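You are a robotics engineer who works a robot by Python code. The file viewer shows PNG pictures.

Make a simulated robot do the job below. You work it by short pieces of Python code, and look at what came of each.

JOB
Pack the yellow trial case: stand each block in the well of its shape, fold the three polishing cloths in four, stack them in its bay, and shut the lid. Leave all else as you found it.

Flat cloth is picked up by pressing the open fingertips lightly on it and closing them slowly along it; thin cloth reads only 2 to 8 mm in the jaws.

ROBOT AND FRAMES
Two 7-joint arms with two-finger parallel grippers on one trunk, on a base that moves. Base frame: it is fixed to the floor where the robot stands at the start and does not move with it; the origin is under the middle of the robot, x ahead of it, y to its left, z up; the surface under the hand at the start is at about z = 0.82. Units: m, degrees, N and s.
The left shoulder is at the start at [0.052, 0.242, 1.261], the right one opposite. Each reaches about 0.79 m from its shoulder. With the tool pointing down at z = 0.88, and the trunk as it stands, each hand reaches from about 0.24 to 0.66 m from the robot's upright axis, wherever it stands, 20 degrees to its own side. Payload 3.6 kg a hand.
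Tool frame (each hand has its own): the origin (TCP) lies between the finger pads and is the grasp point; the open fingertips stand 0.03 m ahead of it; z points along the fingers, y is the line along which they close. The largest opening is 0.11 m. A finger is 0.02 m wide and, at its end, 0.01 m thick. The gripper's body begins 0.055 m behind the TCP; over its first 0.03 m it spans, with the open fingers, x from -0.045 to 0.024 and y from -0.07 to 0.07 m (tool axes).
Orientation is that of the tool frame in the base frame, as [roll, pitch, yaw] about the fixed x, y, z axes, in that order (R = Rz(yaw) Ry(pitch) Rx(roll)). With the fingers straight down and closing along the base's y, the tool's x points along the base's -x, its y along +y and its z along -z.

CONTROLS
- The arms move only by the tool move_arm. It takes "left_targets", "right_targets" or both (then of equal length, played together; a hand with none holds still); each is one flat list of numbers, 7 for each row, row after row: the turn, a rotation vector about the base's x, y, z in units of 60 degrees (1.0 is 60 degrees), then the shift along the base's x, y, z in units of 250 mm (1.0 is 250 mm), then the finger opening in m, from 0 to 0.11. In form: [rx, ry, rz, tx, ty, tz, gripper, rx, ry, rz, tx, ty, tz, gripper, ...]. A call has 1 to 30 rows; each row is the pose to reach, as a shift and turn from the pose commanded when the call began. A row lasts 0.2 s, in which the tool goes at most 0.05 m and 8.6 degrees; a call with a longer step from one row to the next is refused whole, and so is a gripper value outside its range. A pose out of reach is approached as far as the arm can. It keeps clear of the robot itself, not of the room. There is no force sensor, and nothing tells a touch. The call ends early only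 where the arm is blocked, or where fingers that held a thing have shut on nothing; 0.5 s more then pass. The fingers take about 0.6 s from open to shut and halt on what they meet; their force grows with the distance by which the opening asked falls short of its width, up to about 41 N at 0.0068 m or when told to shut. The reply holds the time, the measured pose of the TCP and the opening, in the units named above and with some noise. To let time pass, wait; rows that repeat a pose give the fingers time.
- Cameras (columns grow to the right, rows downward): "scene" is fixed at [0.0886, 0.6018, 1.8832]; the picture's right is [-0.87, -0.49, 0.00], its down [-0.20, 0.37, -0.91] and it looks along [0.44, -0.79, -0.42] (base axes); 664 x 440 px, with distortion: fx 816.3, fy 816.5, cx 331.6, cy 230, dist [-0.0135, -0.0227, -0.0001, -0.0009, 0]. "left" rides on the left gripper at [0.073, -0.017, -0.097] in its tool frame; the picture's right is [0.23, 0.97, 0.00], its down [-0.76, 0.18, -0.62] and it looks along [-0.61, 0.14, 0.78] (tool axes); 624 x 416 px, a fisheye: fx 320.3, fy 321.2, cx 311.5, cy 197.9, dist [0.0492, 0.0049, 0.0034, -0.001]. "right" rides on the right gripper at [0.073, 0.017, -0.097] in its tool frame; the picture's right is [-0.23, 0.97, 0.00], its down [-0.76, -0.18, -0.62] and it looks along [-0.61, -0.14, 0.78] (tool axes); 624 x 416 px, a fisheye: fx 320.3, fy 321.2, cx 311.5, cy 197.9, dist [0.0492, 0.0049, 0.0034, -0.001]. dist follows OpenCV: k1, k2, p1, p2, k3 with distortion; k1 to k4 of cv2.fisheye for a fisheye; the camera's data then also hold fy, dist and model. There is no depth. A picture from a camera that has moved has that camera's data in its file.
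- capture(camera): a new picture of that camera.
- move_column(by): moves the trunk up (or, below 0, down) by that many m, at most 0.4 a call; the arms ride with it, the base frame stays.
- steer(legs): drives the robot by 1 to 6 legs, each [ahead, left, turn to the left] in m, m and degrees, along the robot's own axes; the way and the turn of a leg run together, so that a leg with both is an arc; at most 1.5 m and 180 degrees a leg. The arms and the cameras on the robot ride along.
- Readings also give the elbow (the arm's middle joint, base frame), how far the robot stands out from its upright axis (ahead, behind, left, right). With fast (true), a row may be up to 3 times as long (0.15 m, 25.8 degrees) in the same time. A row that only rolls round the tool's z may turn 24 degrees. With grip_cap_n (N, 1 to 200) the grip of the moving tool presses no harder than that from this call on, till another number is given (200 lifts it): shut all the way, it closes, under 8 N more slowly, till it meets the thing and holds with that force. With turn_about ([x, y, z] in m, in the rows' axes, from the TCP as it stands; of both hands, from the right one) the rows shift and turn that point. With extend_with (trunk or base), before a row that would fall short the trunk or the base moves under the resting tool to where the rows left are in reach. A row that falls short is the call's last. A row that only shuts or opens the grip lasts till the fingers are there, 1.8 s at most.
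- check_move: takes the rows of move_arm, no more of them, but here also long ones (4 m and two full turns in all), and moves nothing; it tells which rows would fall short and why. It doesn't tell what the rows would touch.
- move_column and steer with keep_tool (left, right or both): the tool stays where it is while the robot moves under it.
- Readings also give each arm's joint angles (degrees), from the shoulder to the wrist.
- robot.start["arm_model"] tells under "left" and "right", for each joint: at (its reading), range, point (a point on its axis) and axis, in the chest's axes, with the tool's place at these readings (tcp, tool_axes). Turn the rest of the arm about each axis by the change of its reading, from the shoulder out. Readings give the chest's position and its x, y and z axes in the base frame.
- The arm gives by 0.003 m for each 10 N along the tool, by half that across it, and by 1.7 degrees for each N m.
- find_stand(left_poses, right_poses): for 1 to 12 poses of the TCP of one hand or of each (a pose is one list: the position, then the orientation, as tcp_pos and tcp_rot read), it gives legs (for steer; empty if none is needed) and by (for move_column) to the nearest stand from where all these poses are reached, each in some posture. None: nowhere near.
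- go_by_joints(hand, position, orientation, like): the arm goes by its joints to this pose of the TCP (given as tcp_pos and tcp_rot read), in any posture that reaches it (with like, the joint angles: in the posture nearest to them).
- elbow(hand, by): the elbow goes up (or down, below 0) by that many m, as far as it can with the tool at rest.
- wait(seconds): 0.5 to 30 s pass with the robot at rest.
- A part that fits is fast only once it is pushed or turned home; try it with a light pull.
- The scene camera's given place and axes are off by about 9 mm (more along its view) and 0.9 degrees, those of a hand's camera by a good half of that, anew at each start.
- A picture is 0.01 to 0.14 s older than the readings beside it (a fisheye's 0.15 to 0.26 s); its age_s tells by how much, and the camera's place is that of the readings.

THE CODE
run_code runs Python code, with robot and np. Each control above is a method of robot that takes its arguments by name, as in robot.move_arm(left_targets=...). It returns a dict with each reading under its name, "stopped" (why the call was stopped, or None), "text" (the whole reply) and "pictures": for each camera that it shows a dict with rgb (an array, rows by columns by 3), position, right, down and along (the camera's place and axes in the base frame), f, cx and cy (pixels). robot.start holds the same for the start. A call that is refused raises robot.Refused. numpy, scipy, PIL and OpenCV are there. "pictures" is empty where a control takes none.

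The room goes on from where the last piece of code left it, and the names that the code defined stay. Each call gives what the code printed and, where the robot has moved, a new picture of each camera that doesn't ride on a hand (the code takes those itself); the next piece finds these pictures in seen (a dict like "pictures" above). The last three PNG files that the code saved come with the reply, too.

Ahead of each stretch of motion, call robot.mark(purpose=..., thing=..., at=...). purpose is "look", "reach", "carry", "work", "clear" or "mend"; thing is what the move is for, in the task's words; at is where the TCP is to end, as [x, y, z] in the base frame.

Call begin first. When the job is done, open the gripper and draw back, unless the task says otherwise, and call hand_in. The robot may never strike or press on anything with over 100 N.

Request:
begin()

```text
The code runs in /workdir/runs/start0.
clock: 0.0
left_tcp_pos: [0.3491, -0.0334, 1.1359]
left_tcp_rot: [179.8, 0.1, -179.7]
left_grip_width: 0.1098
left_joint angles: [109.5, 7.8, -92.0, 105.5, 136.6, -104.5, 130.1]
left_elbow: [0.3551, 0.255, 1.339]
right_tcp_pos: [0.361, -0.4429, 1.2039]
right_tcp_rot: [-180.0, 0.3, 179.9]
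right_grip_width: 0.1098
right_joint angles: [151.2, -10.8, 125.9, 110.4, 18.2, 72.6, 92.9]
right_elbow: [0.239, -0.206, 1.51]
trunk travel left (down, up): [-0.376, 0.387]
robot x, y, heading: [-0.0024, 0.0002, -0.1]
stands out: [0.42, 0.27, 0.31, 0.51]
chest position: [0.0322, 0.0001, 1.2628]
chest axes: [[0.9961, 0.0001, -0.0882], [0.0, 1.0, 0.0001], [0.0882, -0.0001, 0.9961]]
at 0 s; pictures: scene
```

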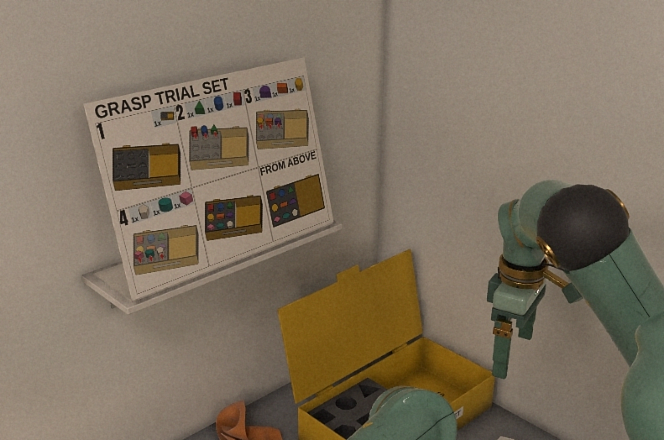

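```python
import numpy as np, cv2
from PIL import Image
print(robot.start.keys())
for k,v in robot.start.items():
    if k not in ('pictures','text'): print(k, v)
print({k:{kk:vv for kk,vv in v.items() if kk!='rgb'} for k,v in robot.start['pictures'].items()})
for c in ('left','right'):
    r=robot.capture(camera=c)
    p=r['pictures'][c]
    print({kk:vv for kk,vv in p.items() if kk!='rgb'})
    Image.fromarray(p['rgb']).resize((1248,832),Image.LANCZOS).save(c+'.png')
    globals()['P0'+c]=p
p=robot.start['pictures']['scene']
Image.fromarray(p['rgb'][40:320,70:350]).resize((1120,1120),Image.LANCZOS).save('sheet.png')
```

```text
dict_keys(['stopped', 'text', 'clock', 'left_tcp_pos', 'left_tcp_rot', 'left_grip_width', 'left_joint angles', 'left_elbow', 'right_tcp_pos', 'right_tcp_rot', 'right_grip_width', 'right_joint angles', 'right_elbow', 'trunk travel left (down, up)', 'robot x, y, heading', 'stands out', 'chest position', 'chest axes', 'pictures', 'arm_model'])
stopped None
clock 0.0
left_tcp_pos [0.3491, -0.0334, 1.1359]
left_tcp_rot [179.8, 0.1, -179.7]
left_grip_width 0.1098
left_joint angles [109.5, 7.8, -92.0, 105.5, 136.6, -104.5, 130.1]
left_elbow [0.3551, 0.255, 1.339]
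right_tcp_pos [0.361, -0.4429, 1.2039]
right_tcp_rot [-180.0, 0.3, 179.9]
right_grip_width 0.1098
right_joint angles [151.2, -10.8, 125.9, 110.4, 18.2, 72.6, 92.9]
right_elbow [0.239, -0.206, 1.51]
trunk travel left (down, up) [-0.376, 0.387]
robot x, y, heading [-0.0024, 0.0002, -0.1]
stands out [0.42, 0.27, 0.31, 0.51]
chest position [0.0322, 0.0001, 1.2628]
chest axes [[0.9961, 0.0001, -0.0882], [0.0, 1.0, 0.0001], [0.0882, -0.0001, 0.9961]]
arm_model {'left': {'at': [109.5, 7.82, -92.01, 105.49, 136.59, -104.49, 130.12], 'range': [[-66.0, 170.0], [-23.0, 147.0], [-147.0, 147.0], [2.0, 144.0], [-164.0, 164.0], [-164.0, 164.0], [-172.0, 172.0]], 'point': [[0.0194, 0.1738, 0.0002], [0.0194, 0.2418, 0.0002], [0.1068, 0.2546, 0.0312], [0.3148, 0.2554, 0.1039], [0.3315, 0.1602, 0.1063], [0.3091, -0.0337, 0.0913], [0.314, -0.0336, 0.0365]], 'axis': [[0.0, -1.0, 0.0001], [-0.3343, 0.0001, 0.9425], [-0.9337, -0.136, -0.3312], [0.3296, 0.0346, -0.9435], [0.1147, 0.9905, 0.0764], [-0.7077, 0.553, 0.4398], [-0.0904, -0.0033, 0.9959]], 'slides': [False, False, False, False, False, False, False], 'tcp': [0.3262, -0.0331, -0.0979], 'tool_axes': [[-0.9959, -0.0051, -0.0904], [-0.0054, 1.0, 0.0028], [0.0904, 0.0033, -0.9959]]}, 'right': {'at': [151.18, -10.85, 125.92, 110.37, 18.17, 72.62, 92.89], 'range': [[-66.0, 170.0], [-23.0, 147.0], [-147.0, 147.0], [2.0, 144.0], [-164.0, 164.0], [-164.0, 164.0], [-172.0, 172.0]], 'point': [[0.0194, -0.1736, 0.0002], [0.0194, -0.2416, 0.0002], [0.0636, -0.224, 0.0808], [0.1841, -0.206, 0.2644], [0.2386, -0.2837, 0.246], [0.3142, -0.4426, 0.1599], [0.3194, -0.4426, 0.1052]], 'axis': [[0.0, -1.0, 0.0001], [0.8763, -0.0001, -0.4817], [0.4731, 0.1883, 0.8607], [0.6565, 0.5762, -0.4869], [0.3861, -0.8111, -0.4393], [0.9082, 0.0412, -0.4164], [0.0943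, -0.0006, -0.9955]], 'slides': [False, False, False, False, False, False, False], 'tcp': [0.3321, -0.4427, -0.0292], 'tool_axes': [[-0.9955, 0.0025, -0.0943], [0.0025, 1.0, -0.0003], [0.0943, -0.0006, -0.9955]]}}
{'scene': {'position': array([0.0886, 0.6018, 1.8832]), 'right': array([-0.8743, -0.4854,  0.    ]), 'down': array([-0.204 ,  0.3674, -0.9074]), 'along': array([ 0.4404, -0.7934, -0.4202]), 'f': 816.3, 'cx': 331.6, 'cy': 230.0, 'fy': 816.5, 'dist': array([-0.0135, -0.0227, -0.0001, -0.0009,  0.    ]), 'model': 'radial', 'age_s': 0.019}, 'right': {'position': array([ 0.287 , -0.4251,  1.3008]), 'right': array([0.2295, 0.9733, 0.001 ]), 'down': array([ 0.7585, -0.1795,  0.6264]), 'along': array([ 0.6099, -0.143 , -0.7795]), 'f': 320.3, 'cx': 311.5, 'cy': 197.9, 'fy': 321.2, 'dist': array([ 0.0492,  0.0049,  0.0034, -0.001 ]), 'model': 'fisheye', 'age_s': 0.231}, 'left': {'position': array([ 0.2762, -0.0501,  1.2333]), 'right': array([-0.2324,  0.9726,  0.0037]), 'down': array([0.7605, 0.1794, 0.6241]), 'along': array([ 0.6064,  0.1478, -0.7813]), 'f': 320.3, 'cx': 311.5, 'cy': 197.9, 'fy': 321.2, 'dist': array([ 0.0492,  0.0049,  0.0034, -0.001 ]), 'model': 'fisheye', 'age_s': 0.263}}
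{'position': array([ 0.2762, -0.0501,  1.2333]), 'right': array([-0.2324,  0.9726,  0.0037]), 'down': array([0.7605, 0.1794, 0.6241]), 'along': array([ 0.6064,  0.1478, -0.7813]), 'f': 320.3, 'cx': 311.5, 'cy': 197.9, 'fy': 321.2, 'dist': array([ 0.0492,  0.0049,  0.0034, -0.001 ]), 'model': 'fisheye', 'age_s': 0.263}
{'position': array([ 0.287 , -0.4251,  1.3008]), 'right': array([0.2295, 0.9733, 0.001 ]), 'down': array([ 0.7585, -0.1795,  0.6264]), 'along': array([ 0.6099, -0.143 , -0.7795]), 'f': 320.3, 'cx': 311.5, 'cy': 197.9, 'fy': 321.2, 'dist': array([ 0.0492,  0.0049,  0.0034, -0.001 ]), 'model': 'fisheye', 'age_s': 0.231}
at 0 s; pictures: left.png, right.png, sheet.png
```

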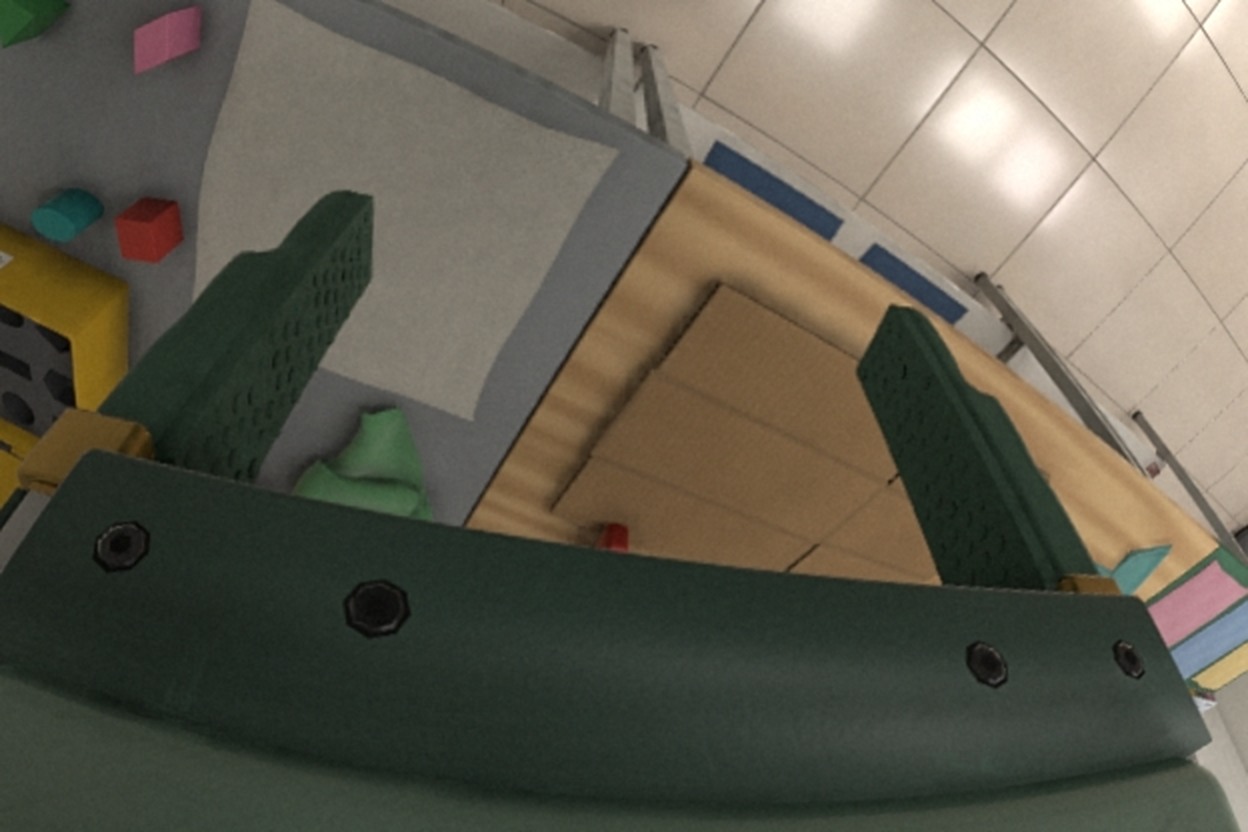

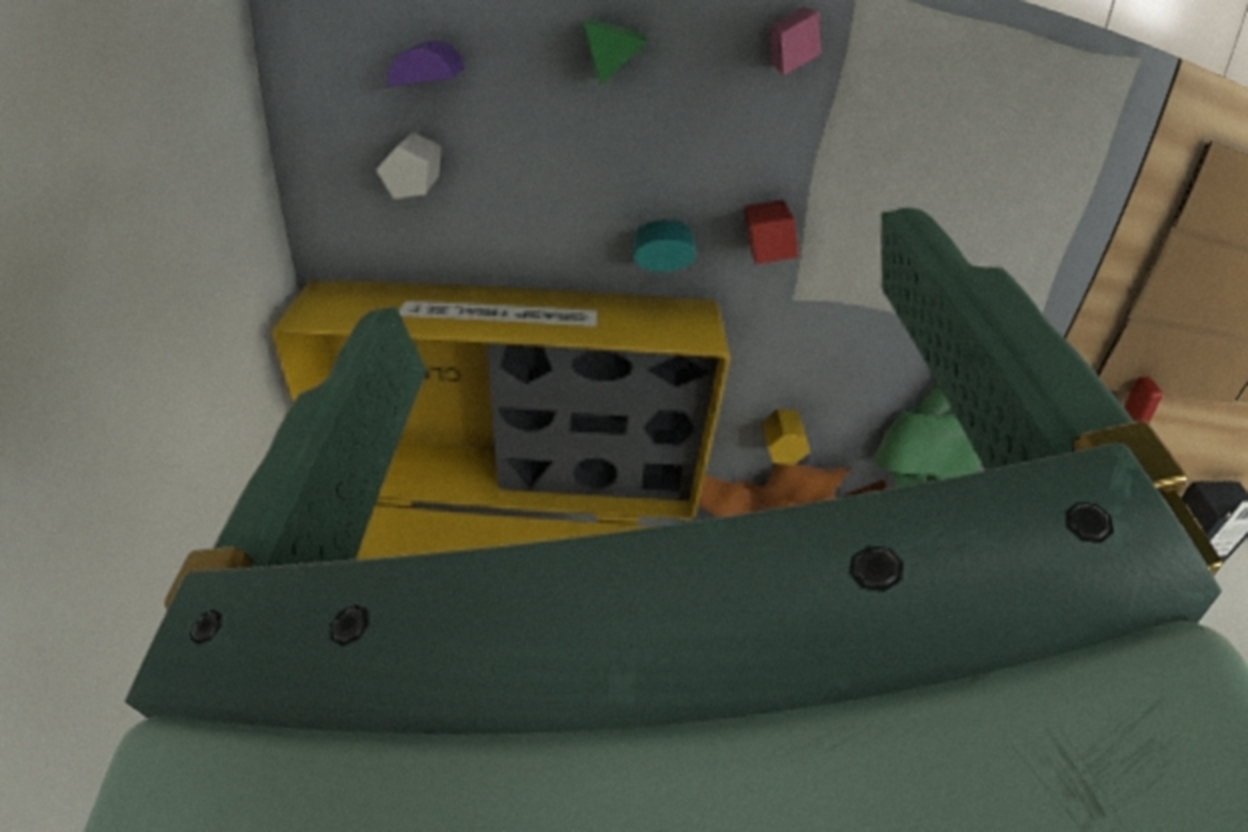

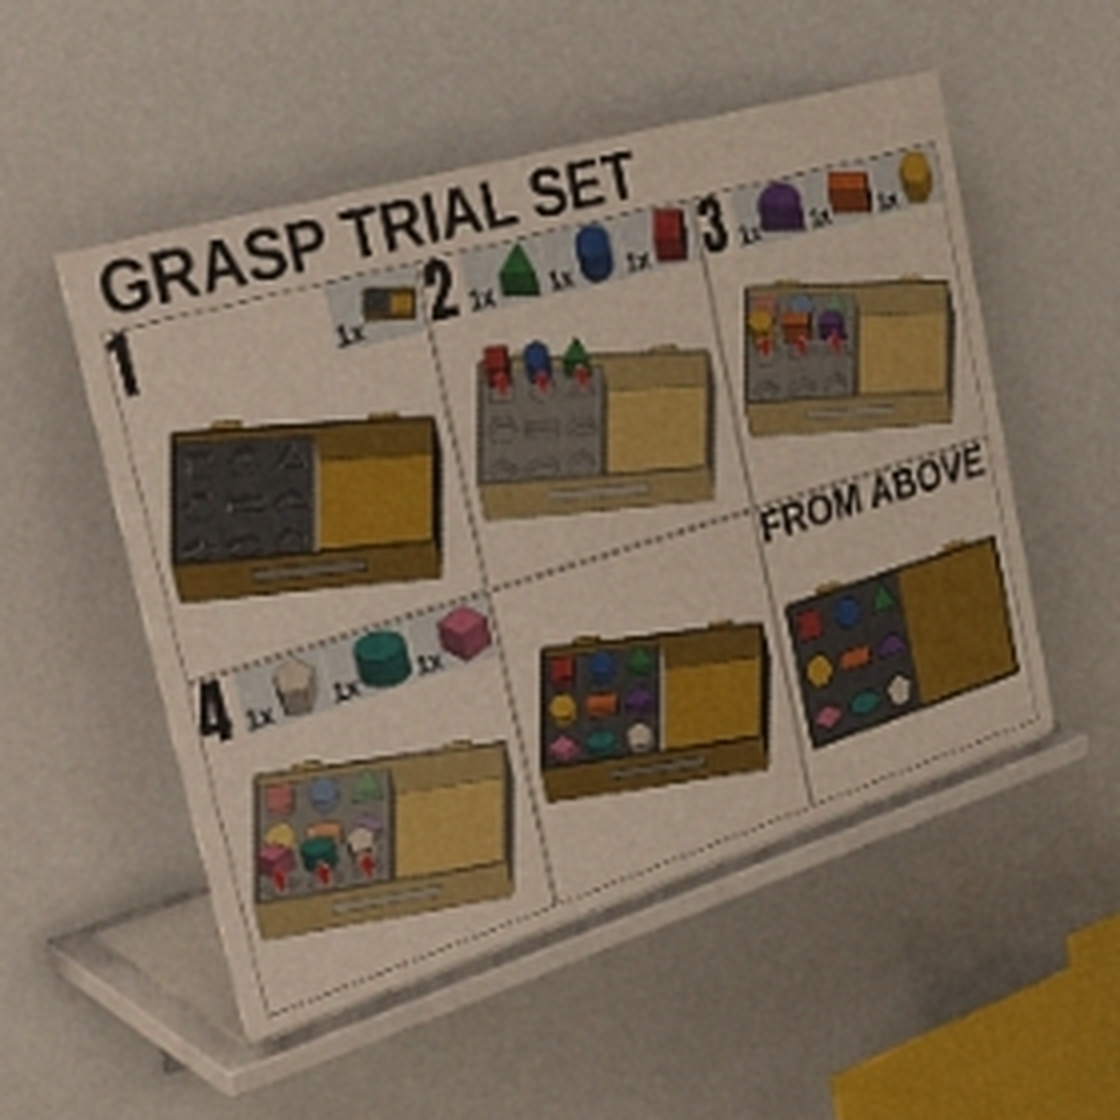

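```python
from scipy.spatial.transform import Rotation as Rot
def proj(p, X):
    X=np.asarray(X,float); sh=X.shape[:-1]; X=X.reshape(-1,3)-p['position']
    x=X@p['right']; y=X@p['down']; z=X@p['along']
    d=p['dist']
    if p['model']=='fisheye':
        r=np.hypot(x,y); th=np.arctan2(r,z)
        thd=th*(1+d[0]*th**2+d[1]*th**4+d[2]*th**6+d[3]*th**8)
        s=thd/np.maximum(r,1e-12)
        u=p['f']*x*s+p['cx']; v=p['fy']*y*s+p['cy']
        bad=th>1.5
    else:
        a=x/z;b=y/z;r2=a*a+b*b
        k=1+d[0]*r2+d[1]*r2**2+d[4]*r2**3
        u=p['f']*(a*k+2*d[2]*a*b+d[3]*(r2+2*a*a))+p['cx']
        v=p['fy']*(b*k+d[2]*(r2+2*b*b)+2*d[3]*a*b)+p['cy']
        bad=(z<=0)|(r2>1.5)
    u=np.where(bad,-1e4,u);v=np.where(bad,-1e4,v)
    return np.stack([u,v],-1).reshape(sh+(2,))
def ray(p,uv):
    uv=np.asarray(uv,float); sh=uv.shape[:-1]; uv=uv.reshape(-1,2)
    a=(uv[:,0]-p['cx'])/p['f']; b=(uv[:,1]-p['cy'])/p['fy']; d=p['dist']
    if p['model']=='fisheye':
        thd=np.hypot(a,b); th=thd.copy()
        for i in range(20):
            th=thd/(1+d[0]*th**2+d[1]*th**4+d[2]*th**6+d[3]*th**8)
        s=np.sin(th)/np.maximum(thd,1e-12)
        v=np.stack([a*s,b*s,np.cos(th)],-1)
    else:
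        K=np.array([[p['f'],0,p['cx']],[0,p['fy'],p['cy']],[0,0,1]])
        n=cv2.undistortPoints(uv.reshape(-1,1,2),K,np.array(d)).reshape(-1,2)
        v=np.c_[n,np.ones(len(n))]; v/=np.linalg.norm(v,axis=1,keepdims=True)
    R=np.stack([p['right'],p['down'],p['along']],0)
    return (v@R).reshape(sh+(3,))
def onz(p,uv,z):
    r=ray(p,uv); t=(z-p['position'][2])/r[...,2]
    return p['position']+r*t[...,None]
def tri(obs):
    A=np.zeros((3,3));b=np.zeros(3)
    for p,uv in obs:
        r=ray(p,uv); M=np.eye(3)-np.outer(r,r); A+=M; b+=M@p['position']
    X=np.linalg.solve(A,b)
    return X,[np.round(proj(p,X)-np.array(uv),1) for p,uv in obs]
def ortho(p,z,x0,x1,y0,y1,res=0.001,grid=0.05,gain=1.0):
    # picture: up = +x, left = +y
    xs=np.arange(x1,x0,-res); ys=np.arange(y1,y0,-res)
    X,Y=np.meshgrid(xs,ys,indexing='ij')
    uv=proj(p,np.stack([X,Y,np.full_like(X,z)],-1)).astype(np.float32)
    im=cv2.remap(p['rgb'],uv[...,0],uv[...,1],cv2.INTER_CUBIC)
    im=np.clip(im.astype(float)*gain,0,255).astype(np.uint8)
    if grid:
        ov=im.copy()
        for x in np.arange(np.ceil(x0/grid)*grid,x1,grid):
            r=int(round((x1-x)/res)); cv2.line(ov,(0,r),(im.shape[1],r),(255,255,255),1)
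        for y in np.arange(np.ceil(y0/grid)*grid,y1,grid):
            c=int(round((y1-y)/res)); cv2.line(ov,(c,0),(c,im.shape[0]),(255,255,255),1)
        im=cv2.addWeighted(ov,0.25,im,0.75,0)
        for x in np.arange(np.ceil(x0/grid)*grid,x1,grid):
            r=int(round((x1-x)/res)); cv2.putText(im,'%.2f'%x,(2,r-2),0,0.4,(255,255,0),1)
        for y in np.arange(np.ceil(y0/grid)*grid,y1,grid):
            c=int(round((y1-y)/res)); cv2.putText(im,'%.2f'%y,(c+2,12),0,0.4,(255,255,0),1)
    return im
def save(im,name): Image.fromarray(im).save(name)
P0s=robot.start['pictures']['scene']
save(ortho(P0right,0.82,0.1,0.95,-0.85,0.3,gain=1.4),'o_r.png')
save(ortho(P0left,0.82,0.1,0.95,-0.85,0.3,gain=1.4),'o_l.png')
save(ortho(P0s,0.82,0.1,0.95,-0.85,0.3,gain=1.4),'o_s.png')
```

```text
at 0 s; pictures: o_r.png, o_l.png, o_s.png
```

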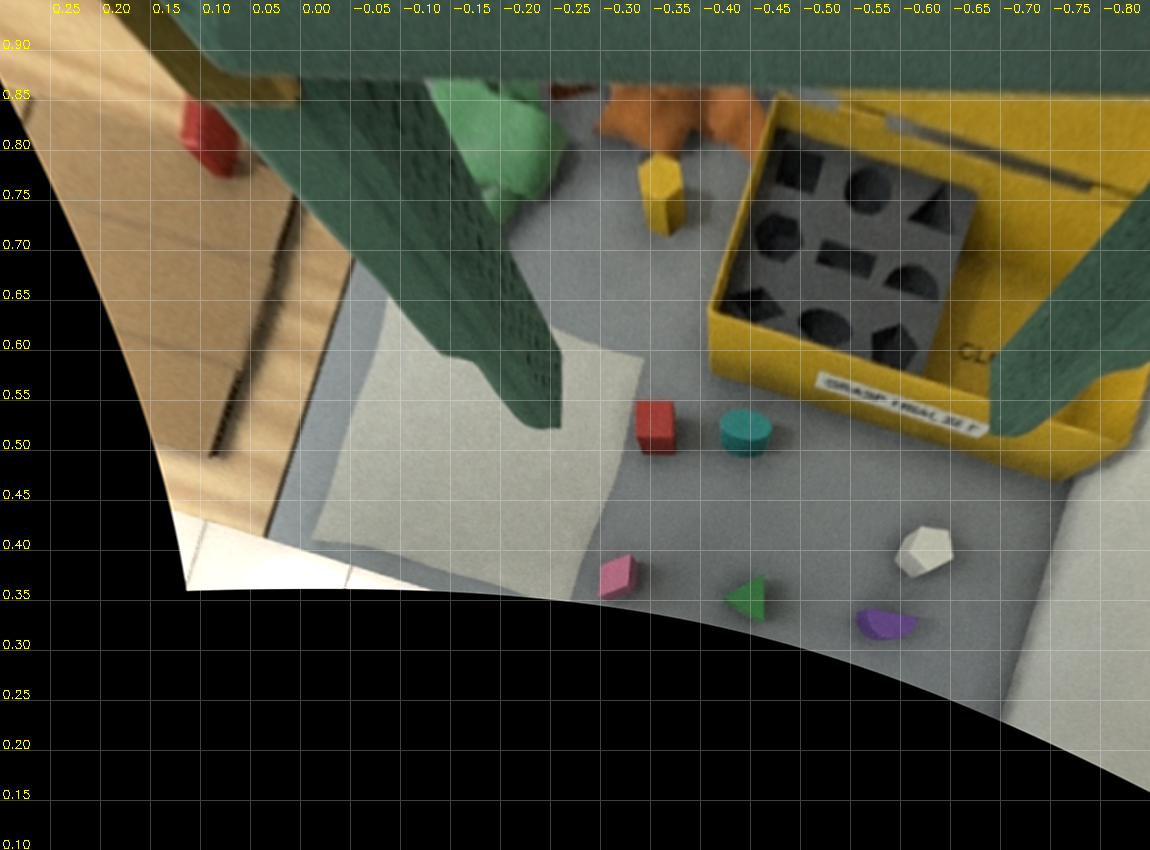

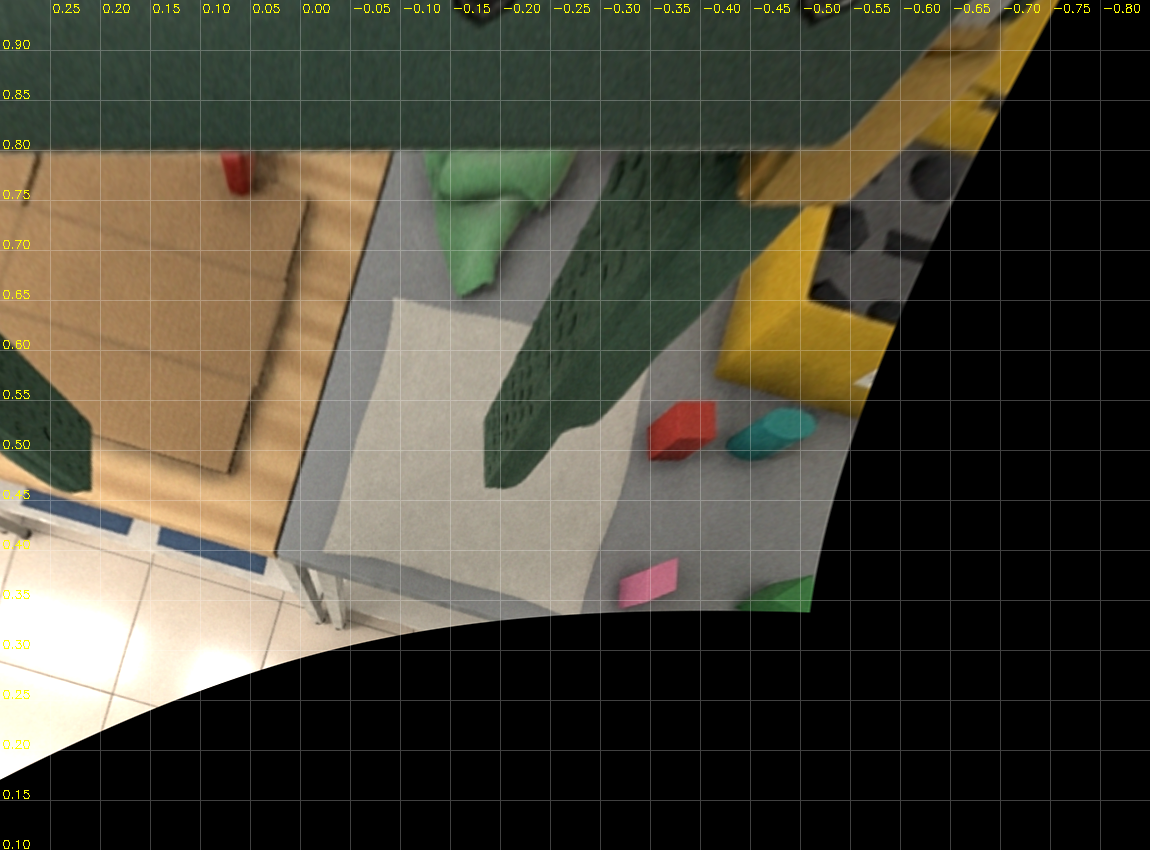

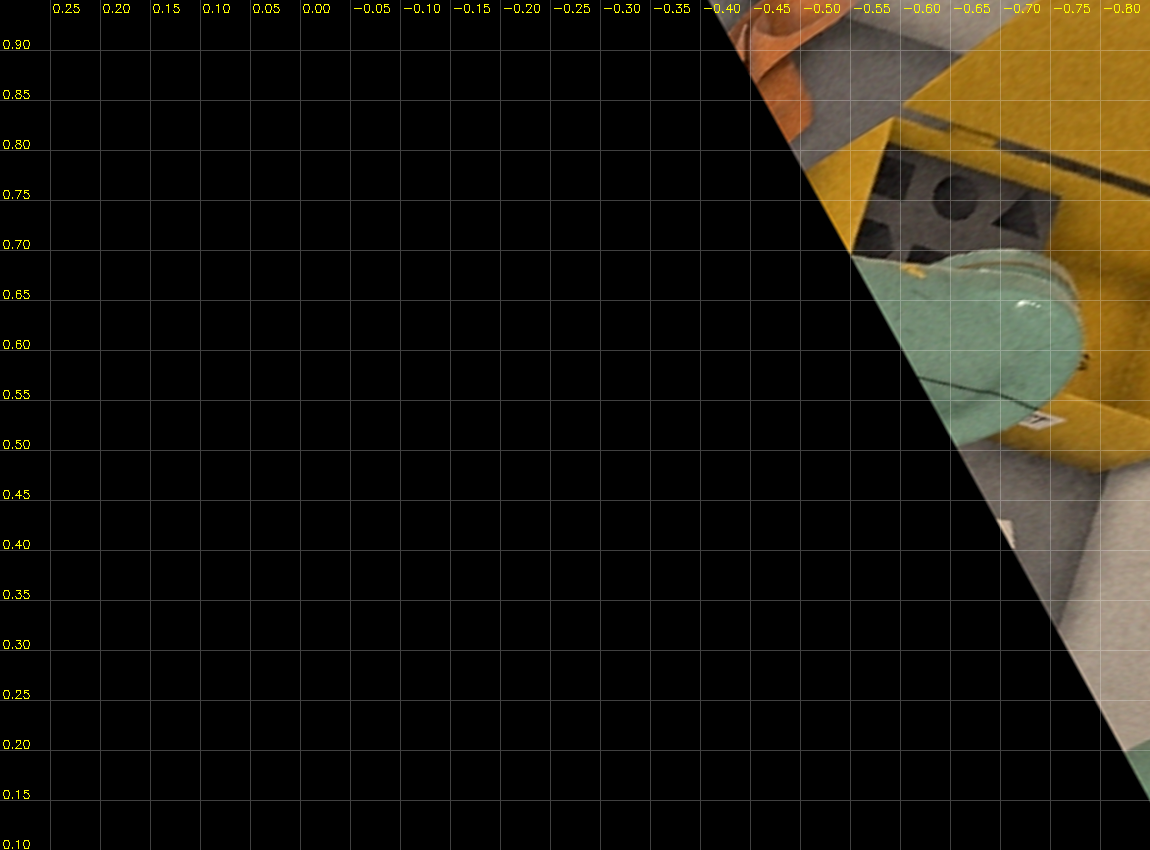

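```python
def cap(c,n=4):
    ims=[];ps=[]
    for i in range(n):
        p=robot.capture(camera=c)['pictures'][c]; ims.append(p['rgb'].astype(float)); ps.append(p)
    q=dict(ps[-1]); q['rgb']=np.clip(np.mean(ims,0)+0.5,0,255).astype(np.uint8)
    for k in ('position','right','down','along'):
        q[k]=np.mean([p[k] for p in ps],0)
    R=np.stack([q['right'],q['down'],q['along']],0); U,S,Vt=np.linalg.svd(R); R=U@Vt
    q['right'],q['down'],q['along']=R
    q['cam']=c
    return q
def crop(p,x0,y0,x1,y1,s=5,gain=1.0,tick=10,pts=None,gamma=1.0):
    im=p['rgb'] if isinstance(p,dict) else p
    M=np.array([[s,0,-x0*s],[0,s,-y0*s]],float)
    o=cv2.warpAffine(im,M,(int((x1-x0)*s),int((y1-y0)*s)),flags=cv2.INTER_CUBIC)
    o=np.clip(255*(o/255.*gain)**gamma,0,255).astype(np.uint8)
    if tick:
        for x in range(int(np.ceil(x0/tick)*tick),int(x1),tick):
            c=int((x-x0)*s); cv2.line(o,(c,0),(c,6),(255,255,0),1)
            if x%(2*tick)==0: cv2.putText(o,str(x),(c-10,18),0,0.4,(255,255,0),1)
        for y in range(int(np.ceil(y0/tick)*tick),int(y1),tick):
            c=int((y-y0)*s); cv2.line(o,(0,c),(6,c),(255,255,0),1)
            if y%(2*tick)==0: cv2.putText(o,str(y),(8,c+4),0,0.4,(255,255,0),1)
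    if pts is not None:
        for u,v in np.reshape(pts,(-1,2)):
            cv2.drawMarker(o,(int(round((u-x0)*s)),int(round((v-y0)*s))),(255,0,255),cv2.MARKER_CROSS,8,1)
    return o
A_r=cap('right',6);A_l=cap('left',6);A_s=cap('scene',6)
save(crop(A_r,120,0,460,270,4,1.6),'a.png')
save(crop(A_l,0,0,260,270,4,1.4),'b.png')
save(crop(A_s,190,230,550,440,4,1.4),'c.png')
```

```text
at 0 s; pictures: a.png, b.png, c.png
```

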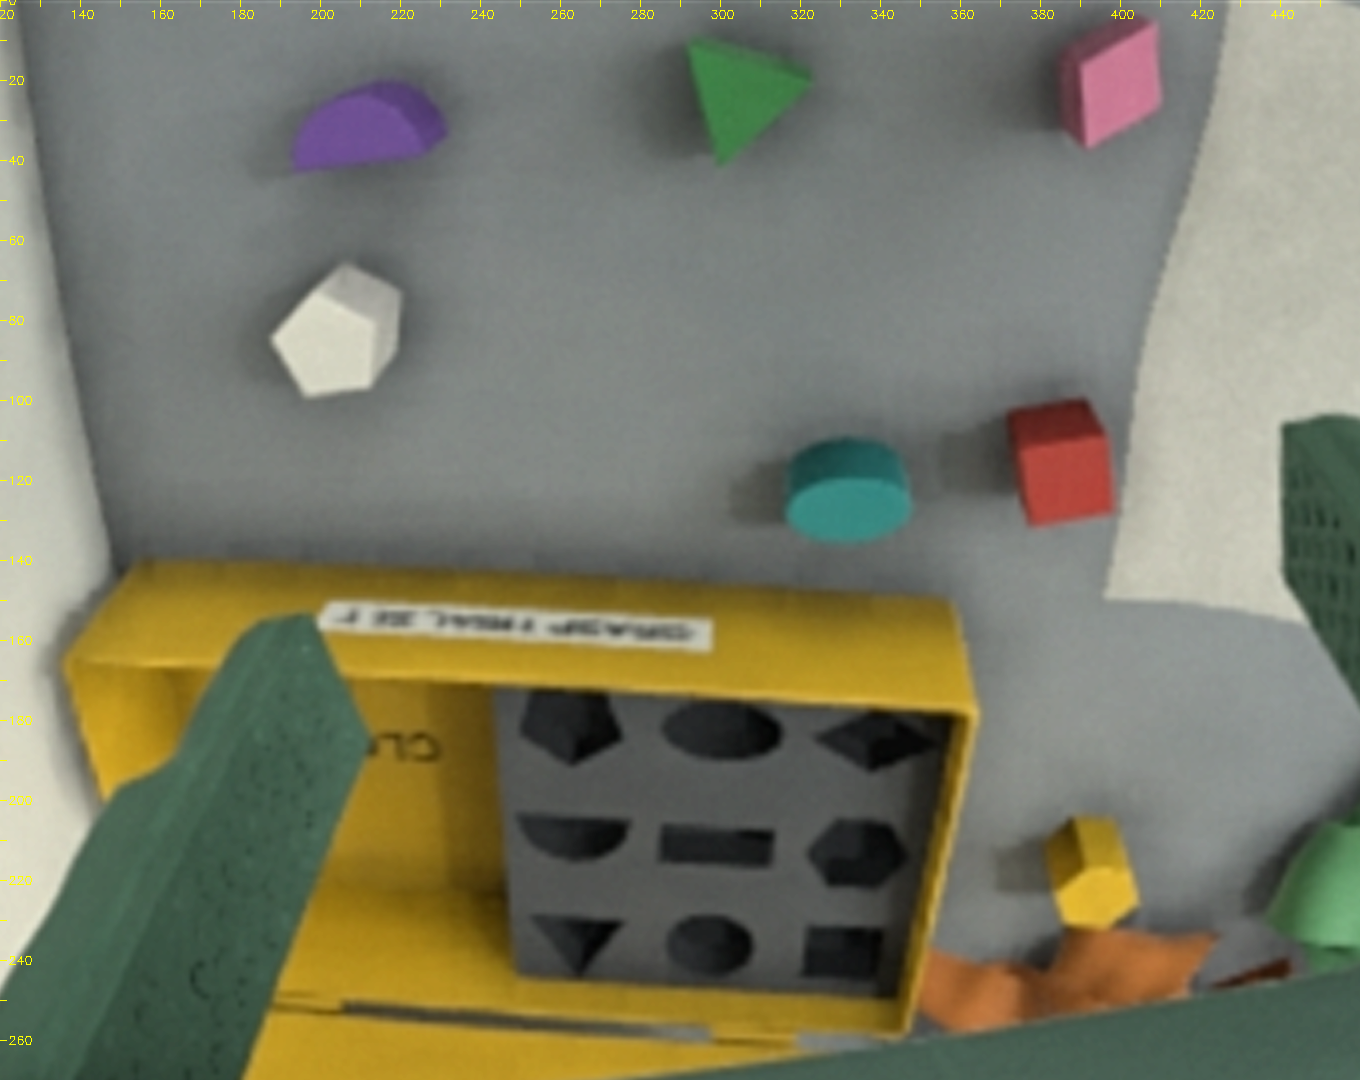

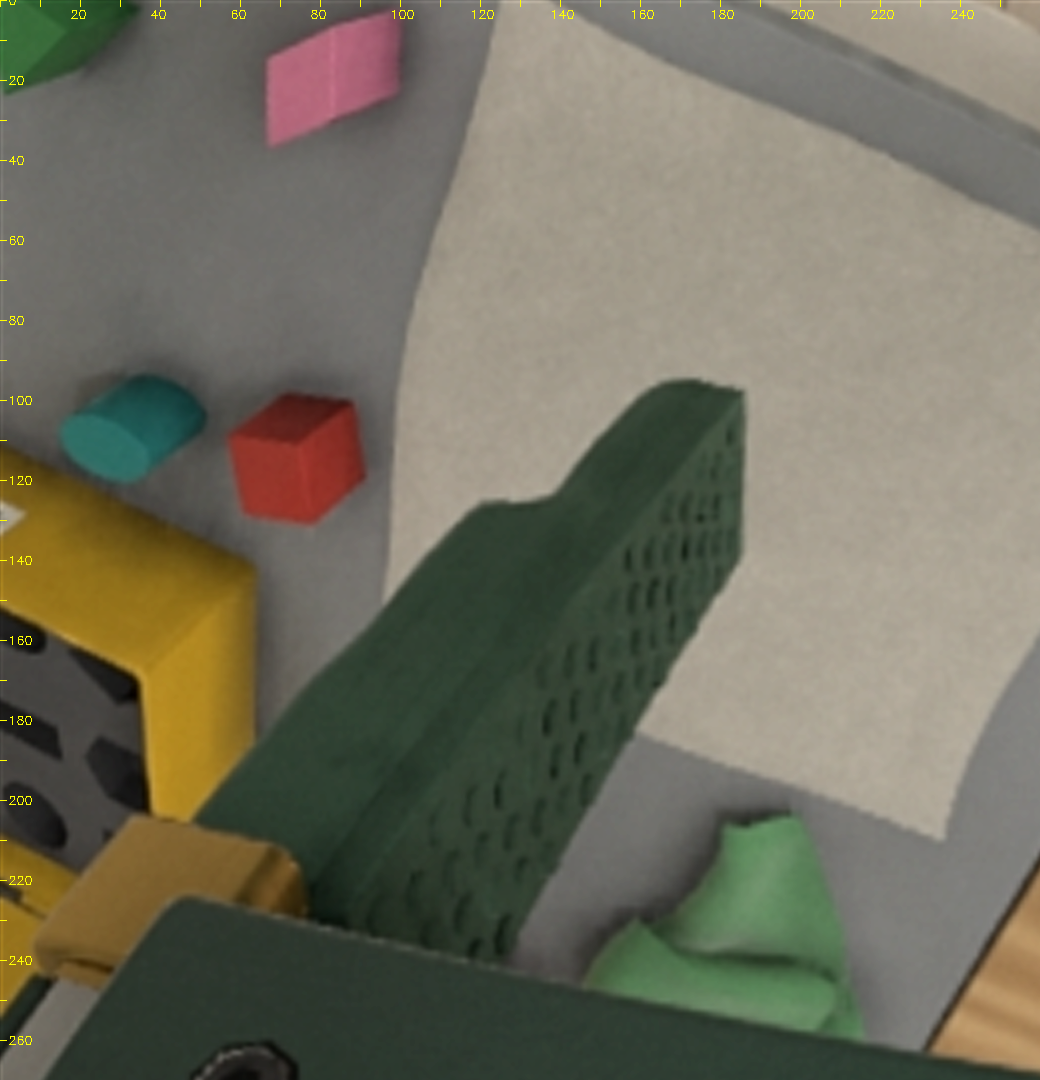

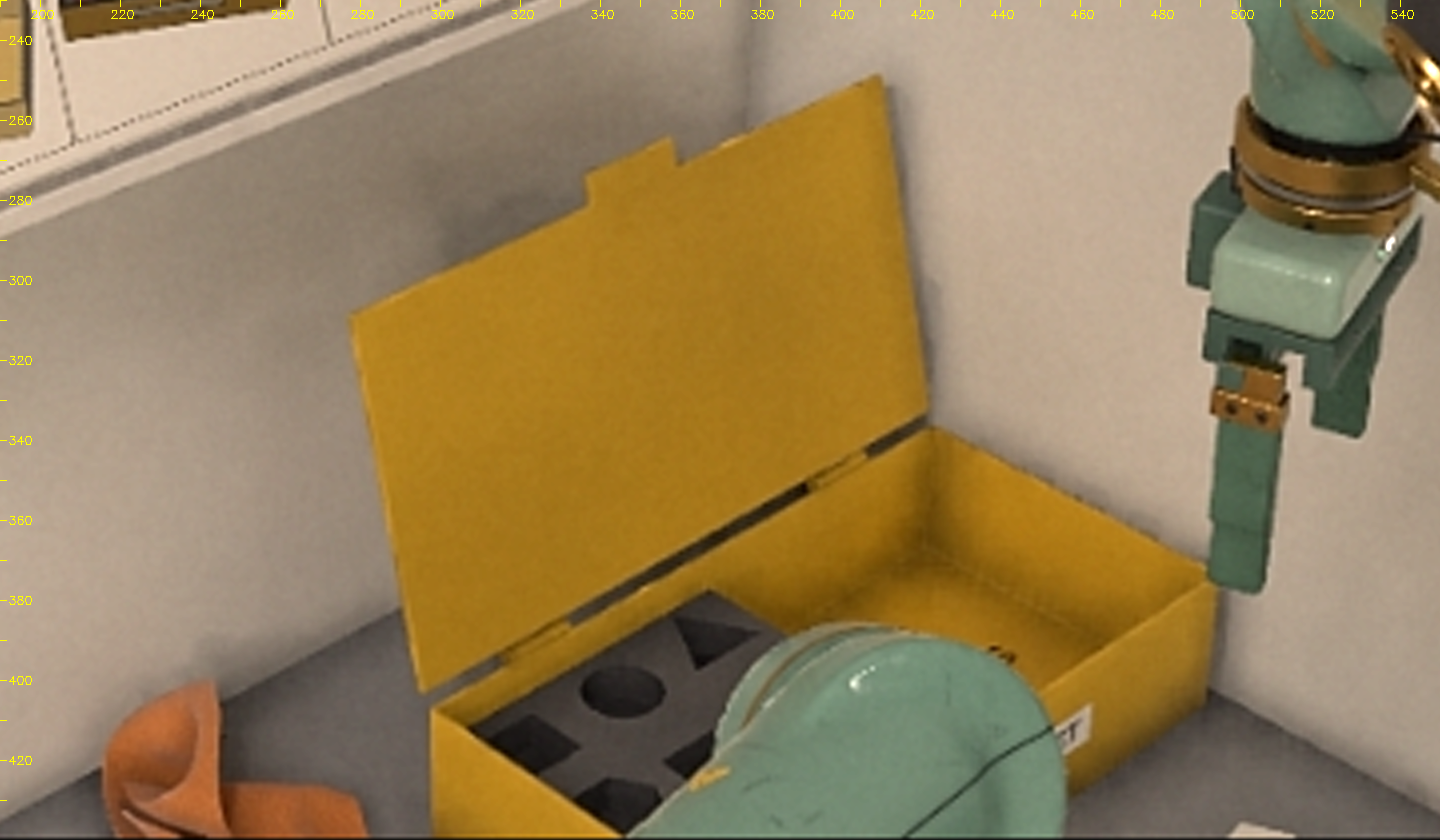

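```python
np.set_printoptions(precision=4,suppress=True,linewidth=160)
def R4(x,y): return (120+x/4,y/4)
def L4(x,y): return (x/4,y/4)
def S4(x,y): return (190+x/4,230+y/4)
pts={
'rim FL':[(A_r,R4(978,712)),(A_l,L4(146,671))],
'bot FL':[(A_r,R4(955,601)),(A_l,L4(257,568))],
'rim BL':[(A_r,R4(910,1032)),(A_s,S4(432,708))],
'rim FR':[(A_r,R4(63,660)),(A_s,S4(1218,575))],
'red top':[(A_r,R4(1115,514)),(A_l,L4(312,524))],
'red top2':[(A_r,R4(1019,447)),(A_l,L4(229,437))],
'red bot':[(A_r,R4(1087,398)),(A_l,L4(354,401))],
'cloth c':[(A_r,R4(1105,598)),(A_l,L4(385,612))],
'circle':[(A_r,R4(709,945)),(A_s,S4(622,691))],
'circle2':[(A_r,R4(709,945)),(A_l,L4(28,817))],
'foam BR':[(A_r,R4(516,975)),(A_s,S4(710,590))],
'pink top':[(A_r,R4(1086,148)),(A_l,L4(268,147))],
'teal top':[(A_r,R4(848,510)),(A_l,L4(104,446))],
}
for k,o in pts.items(): print(k,*tri(o))
th=np.radians(-16)
for q in [(0.72,-0.47),(0.69,-0.6),(0.33,-0.57),(0.8,-0.27),(0.55,-0.68)]:
    pose=[q[0],q[1],0.89,180,0,164]
    print(q, robot.find_stand(right_poses=[pose])['text'] if True else None)
```

```text
rim FL [ 0.575  -0.4106  0.9036] [array([-0.6, -1.8]), array([-0.1,  1.9])]
bot FL [ 0.5739 -0.4093  0.8249] [array([-0.3, -1. ]), array([-0.,  1.])]
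rim BL [ 0.7498 -0.4668  0.9221] [array([-0.7,  5.7]), array([2.1, 5.2])]
rim FR [ 0.451  -0.7177  0.953 ] [array([0.6, 3.8]), array([2.2, 1.9])]
red top [ 0.5234 -0.3441  0.8639] [array([-0.6, -2. ]), array([-0.1,  2.1])]
red top2 [ 0.4905 -0.377   0.8631] [array([-0.3, -1. ]), array([-0. ,  1.1])]
red bot [ 0.4899 -0.3435  0.827 ] [array([-0.5, -1.9]), array([-0.1,  2.1])]
cloth c [ 0.5855 -0.3445  0.825 ] [array([-0.4, -1.3]), array([-0.1,  1.4])]
circle [ 0.6906 -0.5473  0.9022] [array([-0.6,  5.3]), array([2.2, 4.5])]
circle2 [ 0.6962 -0.5483  0.8838] [array([0. , 0.1]), array([ 0. , -0.1])]
foam BR [ 0.6902 -0.6412  0.9029] [array([-0.8,  5.4]), array([2. , 4.7])]
pink top [ 0.3824 -0.3396  0.868 ] [array([-0.5, -2.2]), array([-0.1,  2.3])]
teal top [ 0.5024 -0.4442  0.8626] [array([-0.4, -1.2]), array([-0. ,  1.2])]
(0.72, -0.47) legs: [[0.15, -0.075, 0.0]]
by: -0.2
(0.69, -0.6) legs: [[0.15, -0.075, 0.0], [0.0, 0.0, 15.0]]
by: -0.2
(0.33, -0.57) legs: []
by: 0.0
(0.8, -0.27) legs: [[0.15, 0.0, 0.0], [0.0, 0.0, 15.0]]
by: -0.2
(0.55, -0.68) legs: [[0.075, -0.15, 0.0]]
by: -0.2
at 0 s; pictures: scene
```

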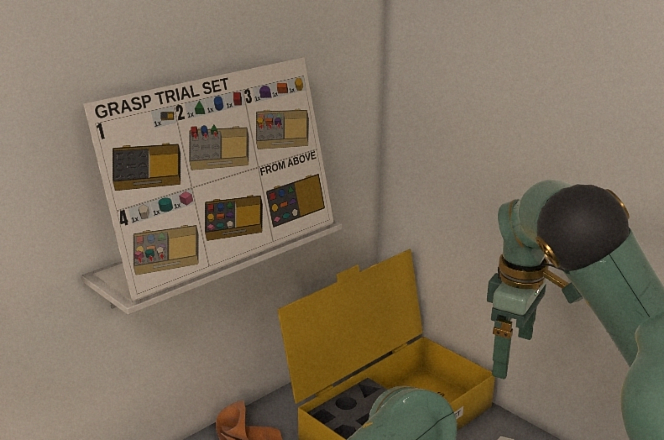

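```python
# table edges
e=[onz(A_l,uv,0.822) for uv in [(345.5,80),(234,262)]]; print(e, np.degrees(np.arctan2(*(e[1]-e[0])[[1,0]])))
e2=[onz(A_l,uv,0.822) for uv in [(345.5,80),(185,0)]]; print(e2, np.degrees(np.arctan2(*(e2[1]-e2[0])[[1,0]]))+90)
e3=[onz(A_r,uv,0.822) for uv in [R4(15,5),R4(113,565)]]; print(e3, np.degrees(np.arctan2(*(e3[1]-e3[0])[[1,0]])))
e4=[onz(A_r,uv,0.822) for uv in [R4(955,601),R4(135,563)]]; print(e4, np.degrees(np.arctan2(*(e4[1]-e4[0])[[1,0]]))+90)
rs=[robot.capture(camera='scene') for i in range(8)]
print(np.std([r['right_tcp_pos'] for r in rs],0), np.std([r['right_tcp_rot'] for r in rs],0), np.std([r['right_grip_width'] for r in rs]))
print(rs[0].keys())
print(rs[0]['text'])
def rowsto(hand,pos,rpy,g=0.11,r=None):
    r=r or rs[0]
    R0=Rot.from_euler('xyz',r[hand+'_tcp_rot'],degrees=True); R1=Rot.from_euler('xyz',rpy,degrees=True)
    return list(np.degrees((R1*R0.inv()).as_rotvec())/60)+list((np.array(pos)-r[hand+'_tcp_pos'])/0.25)+[g]
for q in [(0.72,-0.47),(0.6,-0.47),(0.8,-0.27),(0.9,-0.2)]:
    print(q,robot.check_move(right_targets=rowsto('right',[q[0],q[1],0.89],[180,0,164]))['text'])
```

```text
[array([0.3929, 0.0253, 0.822 ]), array([ 0.792 , -0.0862,  0.822 ])] -15.604950723647036
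[array([0.3929, 0.0253, 0.822 ]), array([ 0.3298, -0.1952,  0.822 ])] -15.96469635996118
[array([ 0.2322, -0.6992,  0.822 ]), array([ 0.4659, -0.7704,  0.822 ])] -16.946155592321904
[array([ 0.5777, -0.409 ,  0.822 ]), array([ 0.4681, -0.7591,  0.822 ])] -17.37374640735581
Traceback (most recent call last):
  File "code5", line 8, in <module>
    print(np.std([r['right_tcp_pos'] for r in rs],0), np.std([r['right_tcp_rot'] for r in rs],0), np.std([r['right_grip_width'] for r in rs]))
                  ~^^^^^^^^^^^^^^^^^
KeyError: 'right_tcp_pos'
at 0 s; pictures: none, as the robot has not moved
```

```python
print(rs[0].keys()); print(rs[0]['text'])
ps=[robot.capture(camera='right')['pictures']['right'] for i in range(8)]
print(np.std([p['position'] for p in ps],0),np.std([p['along'] for p in ps],0))
def rowsto(hand,pos,rpy,g=0.11,r=None):
    r=r or robot.start
    R0=Rot.from_euler('xyz',r[hand+'_tcp_rot'],degrees=True); R1=Rot.from_euler('xyz',rpy,degrees=True)
    return list(np.degrees((R1*R0.inv()).as_rotvec())/60)+list((np.array(pos)-r[hand+'_tcp_pos'])/0.25)+[g]
for q in [(0.72,-0.47),(0.6,-0.47),(0.8,-0.27),(0.9,-0.2)]:
    r=robot.check_move(right_targets=rowsto('right',[q[0],q[1],0.89],[180,0,164]))
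    print(q,r['text'])
print(r.keys())
```

```text
dict_keys(['stopped', 'text', 'taken', 'pictures'])
taken
[0. 0. 0.] [0. 0. 0.]
(0.72, -0.47) right hand would fall short: row 1 (row 1: the arm is stretched; short by 0.15 m and 5.0 degrees; the last pose is in reach with the trunk moved by -0.35 m; with extend_with the robot looks for a place from which the rows are in reach)
(0.6, -0.47) right hand would fall short: row 1 (row 1: the arm is stretched; short by 0.022 m and 1.0 degrees; the last pose is in reach with the trunk moved by -0.15 m; with extend_with the robot looks for a place from which the rows are in reach)
(0.8, -0.27) right hand would fall short: row 1 (row 1: the arm is stretched; short by 0.2 m and 5.0 degrees; no clear posture reaches the last pose from here; it does with the base 0.1 m ahead and 0.0 to the left and the trunk moved by -0.3; with extend_with the robot looks for a place from which the rows are in reach)
(0.9, -0.2) right hand would fall short: row 1 (row 1: the arm is stretched; short by 0.31 m and 8.0 degrees; no clear posture reaches the last pose from here; it does with the base 0.2 m ahead and 0.0 to the left and the trunk moved by -0.3; with extend_with the robot looks for a place from which the rows are in reach)
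dict_keys(['stopped', 'text', 'right hand would fall short', 'pictures'])
at 0 s; pictures: scene
```

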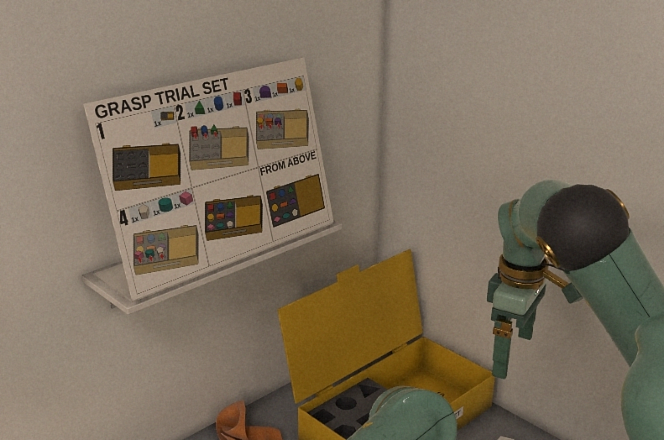

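```python
TH=-16.2
RT=Rot.from_euler('z',TH,degrees=True)
def W(u,v,z=None):
    if z is None: return RT.apply([u,v,0])[:2]
    return RT.apply([u,v,z])
def T(X):
    X=np.asarray(X,float)
    if X.shape[-1]==2: return RT.inv().apply(np.concatenate([X,np.zeros(X.shape[:-1]+(1,))],-1))[...,:2]
    return RT.inv().apply(X.reshape(-1,3)).reshape(X.shape)
for n,X in [('tFL',e[0]),('tL2',e[1]),('tF2',e2[1]),('wall',e3[0]),('wall',e3[1]),('cFL',e4[0]),('cFR',e4[1])]: print(n,T(X))
for uv in [R4(709,945),R4(575,940),R4(843,952),R4(720,728)]: print(T(onz(A_r,uv,0.87)))
def P(u,v,z,yaw=0): return list(W(u,v,z))+[180,0,(180+TH+yaw+180)%360-180]
print(robot.find_stand(right_poses=[P(0.83,-0.39,0.89),P(0.83,-0.27,0.89),P(0.46,-0.3,0.86),P(0.46,-0.47,0.86),P(0.78,-0.5,0.89)])['text'])
for u in (0.9,1.0,1.1,1.2,1.4):
    print(u,robot.find_stand(right_poses=[P(u,-0.1,0.89)])['text'].replace('\n',' '),'|',robot.find_stand(left_poses=[P(u,0.0,0.89)])['text'].replace('\n',' '))
```

```text
tFL [0.3702 0.1339 0.822 ]
tL2 [0.7847 0.1382 0.822 ]
tF2 [ 0.3712 -0.0954  0.822 ]
wall [ 0.418  -0.6067  0.822 ]
wall [ 0.6623 -0.6099  0.822 ]
cFL [ 0.6688 -0.2316  0.822 ]
cFR [ 0.6613 -0.5983  0.822 ]
[ 0.8353 -0.3325  0.87  ]
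[ 0.8357 -0.397   0.87  ]
[ 0.8369 -0.2678  0.87  ]
[ 0.7072 -0.3308  0.87  ]
legs: [[0.075, -0.3, 0.0], [0.0, 0.0, 30.0]]
by: 0.0
0.9 legs: [[0.15, -0.075, 0.0], [0.0, 0.0, 30.0]] by: -0.2 | legs: [[0.15, -0.075, 0.0], [0.0, 0.0, -60.0]] by: -0.2
1.0 legs: None by: None | legs: None by: None
1.1 legs: None by: None | legs: None by: None
1.2 legs: None by: None | legs: None by: None
1.4 legs: None by: None | legs: None by: None
at 0 s; pictures: scene
```

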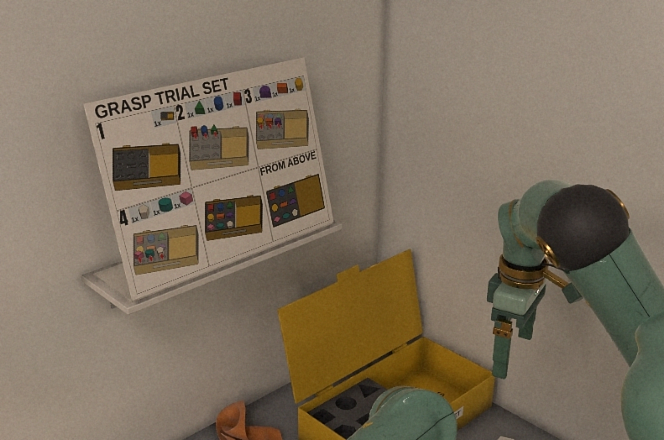

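```python
from scipy.spatial.transform import Slerp
S=robot.start; CMD={}; LOG=[]
def meas(h,s=None):
    s=s or S
    return np.array(s[h+'_tcp_pos']),Rot.from_euler('xyz',s[h+'_tcp_rot'],degrees=True)
GR={'left':0.11,'right':0.11}
def sync():
    for h in ('left','right'): CMD[h]=meas(h)
sync()
RD=Rot.from_euler('xyz',[180,0,180],degrees=True)
def ori(yaw=0,tilt=0,roll=0):
    # table frame: yaw about vertical; tilt>0 swings fingers away from the camera side (forward); roll>0 swings fingers to the hand's left
    return RT*Rot.from_euler('z',yaw,degrees=True)*Rot.from_euler('y',-tilt,degrees=True)*Rot.from_euler('x',roll,degrees=True)*RD
def unori(R):
    a=(RT.inv()*R*RD.inv()).as_euler('ZYX',degrees=True); return np.array([a[0],-a[1],a[2]])
def wp(p=None,R=None,g=None,b=0.0,v=0.045): return dict(p=p,R=R,g=g,b=b,v=v)   # p in table frame
def dense(h,wps,base):
    p0,R0=base; g0=GR[h]
    K=[(p0,R0,g0,0,0.045)]
    for w in wps:
        p=RT.apply(w['p']) if w['p'] is not None else K[-1][0]
        K.append((p,w['R'] if w['R'] is not None else K[-1][1],w['g'] if w['g'] is not None else K[-1][2],w['b'],w['v']))
    n=len(K)-1
    sl=Slerp(np.arange(n+1),Rot.concatenate([k[1] for k in K]))
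    Pk=np.array([k[0] for k in K]); Gk=np.array([k[2] for k in K])
    ts=np.linspace(0,n,200*n+1)
    Pd=np.stack([np.interp(ts,np.arange(n+1),Pk[:,i]) for i in range(3)],1); Gd=np.interp(ts,np.arange(n+1),Gk)
    L=np.linalg.norm(np.diff(Pk,axis=0),axis=1)
    for i in range(1,n):
        b=K[i][3]
        if b>0 and L[i-1]>1e-4 and L[i]>1e-4:
            a1=min(b/L[i-1],0.5 if (i>1 and K[i-1][3]>0) else 0.95); a2=min(b/L[i],0.5 if (i<n-1 and K[i+1][3]>0) else 0.95)
            A=Pk[i]+(Pk[i-1]-Pk[i])*a1; B=Pk[i]+(Pk[i+1]-Pk[i])*a2
            m=(ts>=i-a1)&(ts<=i+a2)
            s=np.where(ts[m]<i,0.5*(ts[m]-(i-a1))/a1,0.5+0.5*(ts[m]-i)/a2)[:,None]
            Pd[m]=(1-s)**2*A+2*s*(1-s)*Pk[i]+s*s*B
    Rd=sl(ts)
    seg=np.minimum((ts[1:]-1e-9).astype(int),n-1); vv=np.array([K[i+1][4] for i in seg])
    dp=np.linalg.norm(np.diff(Pd,axis=0),axis=1); da=np.degrees((Rd[1:]*Rd[:-1].inv()).magnitude())
    c=np.maximum.reduce([dp/vv,da/7.8,np.abs(np.diff(Gd))/0.04])+1e-9
    return np.r_[0,np.cumsum(c)],Pd,Rd,Gd
def mkrows(h,d,N,base,ease=True):
    c,Pd,Rd,Gd=d; t=np.arange(1,N+1)/N
    if ease and N>=4:
        a=min(1.3/N,0.3); vm=1/(1-a)
        t=np.where(t<a,vm*t*t/(2*a),np.where(t>1-a,1-vm*(1-t)**2/(2*a),vm*(t-a/2)))
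    idx=np.interp(t*c[-1],c,np.arange(len(c))); out=[]
    for x in idx:
        i=min(int(x),len(c)-2); f=x-i
        p=Pd[i]*(1-f)+Pd[i+1]*f; R=Rot.from_rotvec((Rd[i+1]*Rd[i].inv()).as_rotvec()*f)*Rd[i]; g=Gd[i]*(1-f)+Gd[i+1]*f
        out.append((p,R,float(np.clip(g,0,0.11))))
    return out
def flat(rows,base):
    o=[]
    for p,R,g in rows: o+=list(np.degrees((R*base[1].inv()).as_rotvec())/60)+list((p-base[0])/0.25)+[g]
    return [float(x) for x in o]
def status():
    for h in ('left','right'):
        p,R=meas(h); print(h,'T',T(p),'ypr',np.round(unori(R),1),'g',S[h+'_grip_width'],'elb',np.round(T(np.array(S[h+'_elbow'])),3),'q',S[h+'_joint angles'])
    print('t',S['clock'],'chest',T(np.array(S['chest position'])),'stopped',S['stopped'])
def upd(r,resync=True):
    global S
    S=r; LOG.append({k:v for k,v in r.items() if k!='pictures'})
    if resync: sync()
def go(left=None,right=None,check=False,usecmd=False,quiet=False,N=None,**kw):
    hs={h:w for h,w in (('left',left),('right',right)) if w}
    base={h:(CMD[h] if usecmd else meas(h)) for h in hs}
    D={h:dense(h,w,base[h]) for h,w in hs.items()}
    cm=max(d[0][-1] for d in D.values())
    if N is None: N=int(np.ceil(cm+1.3)) if cm>2.0 else max(1,int(np.ceil(cm-1e-3)))
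    rows={h:mkrows(h,D[h],N,base[h]) for h in hs}
    if check:
        ix=np.unique(np.linspace(0,N-1,min(N,30)).round().astype(int))
        r=robot.check_move(**{h+'_targets':flat([rows[h][i] for i in ix],base[h]) for h in hs}); print(N,'rows:',r['text']); return r
    nch=int(np.ceil(N/30)); ed=np.linspace(0,N,nch+1).round().astype(int)
    for a,b in zip(ed[:-1],ed[1:]):
        r=robot.move_arm(**{h+'_targets':flat(rows[h][a:b],base[h]) for h in hs},**kw)
        upd(r,False)
        for h in hs: base[h]=rows[h][b-1][:2]; CMD[h]=base[h]; GR[h]=rows[h][b-1][2]
        if r['stopped']:
            print('STOPPED',r['text']); sync(); break
    if not quiet: status()
    return r
def mark(purpose,thing,p): robot.mark(purpose=purpose,thing=thing,at=[float(x) for x in RT.apply(p)])
status()
Rl=Rot.from_euler('y',-8,degrees=True)*RD
go(left=[wp(T([0.37,0.15,1.27]),Rl)],check=True)
```

```text
left T [0.3446 0.0653 1.1359] ypr [16.5  0.1  0.2] g 0.1098 elb [0.27  0.344 1.339] q [109.5, 7.8, -92.0, 105.5, 136.6, -104.5, 130.1]
right T [ 0.4702 -0.3246  1.2039] ypr [16.1  0.3 -0. ] g 0.1098 elb [ 0.287 -0.131  1.51 ] q [151.2, -10.8, 125.9, 110.4, 18.2, 72.6, 92.9]
t 0.0 chest [0.0309 0.0091 1.2628] stopped None
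7 rows: every row is in reach
at 0 s; pictures: scene
```

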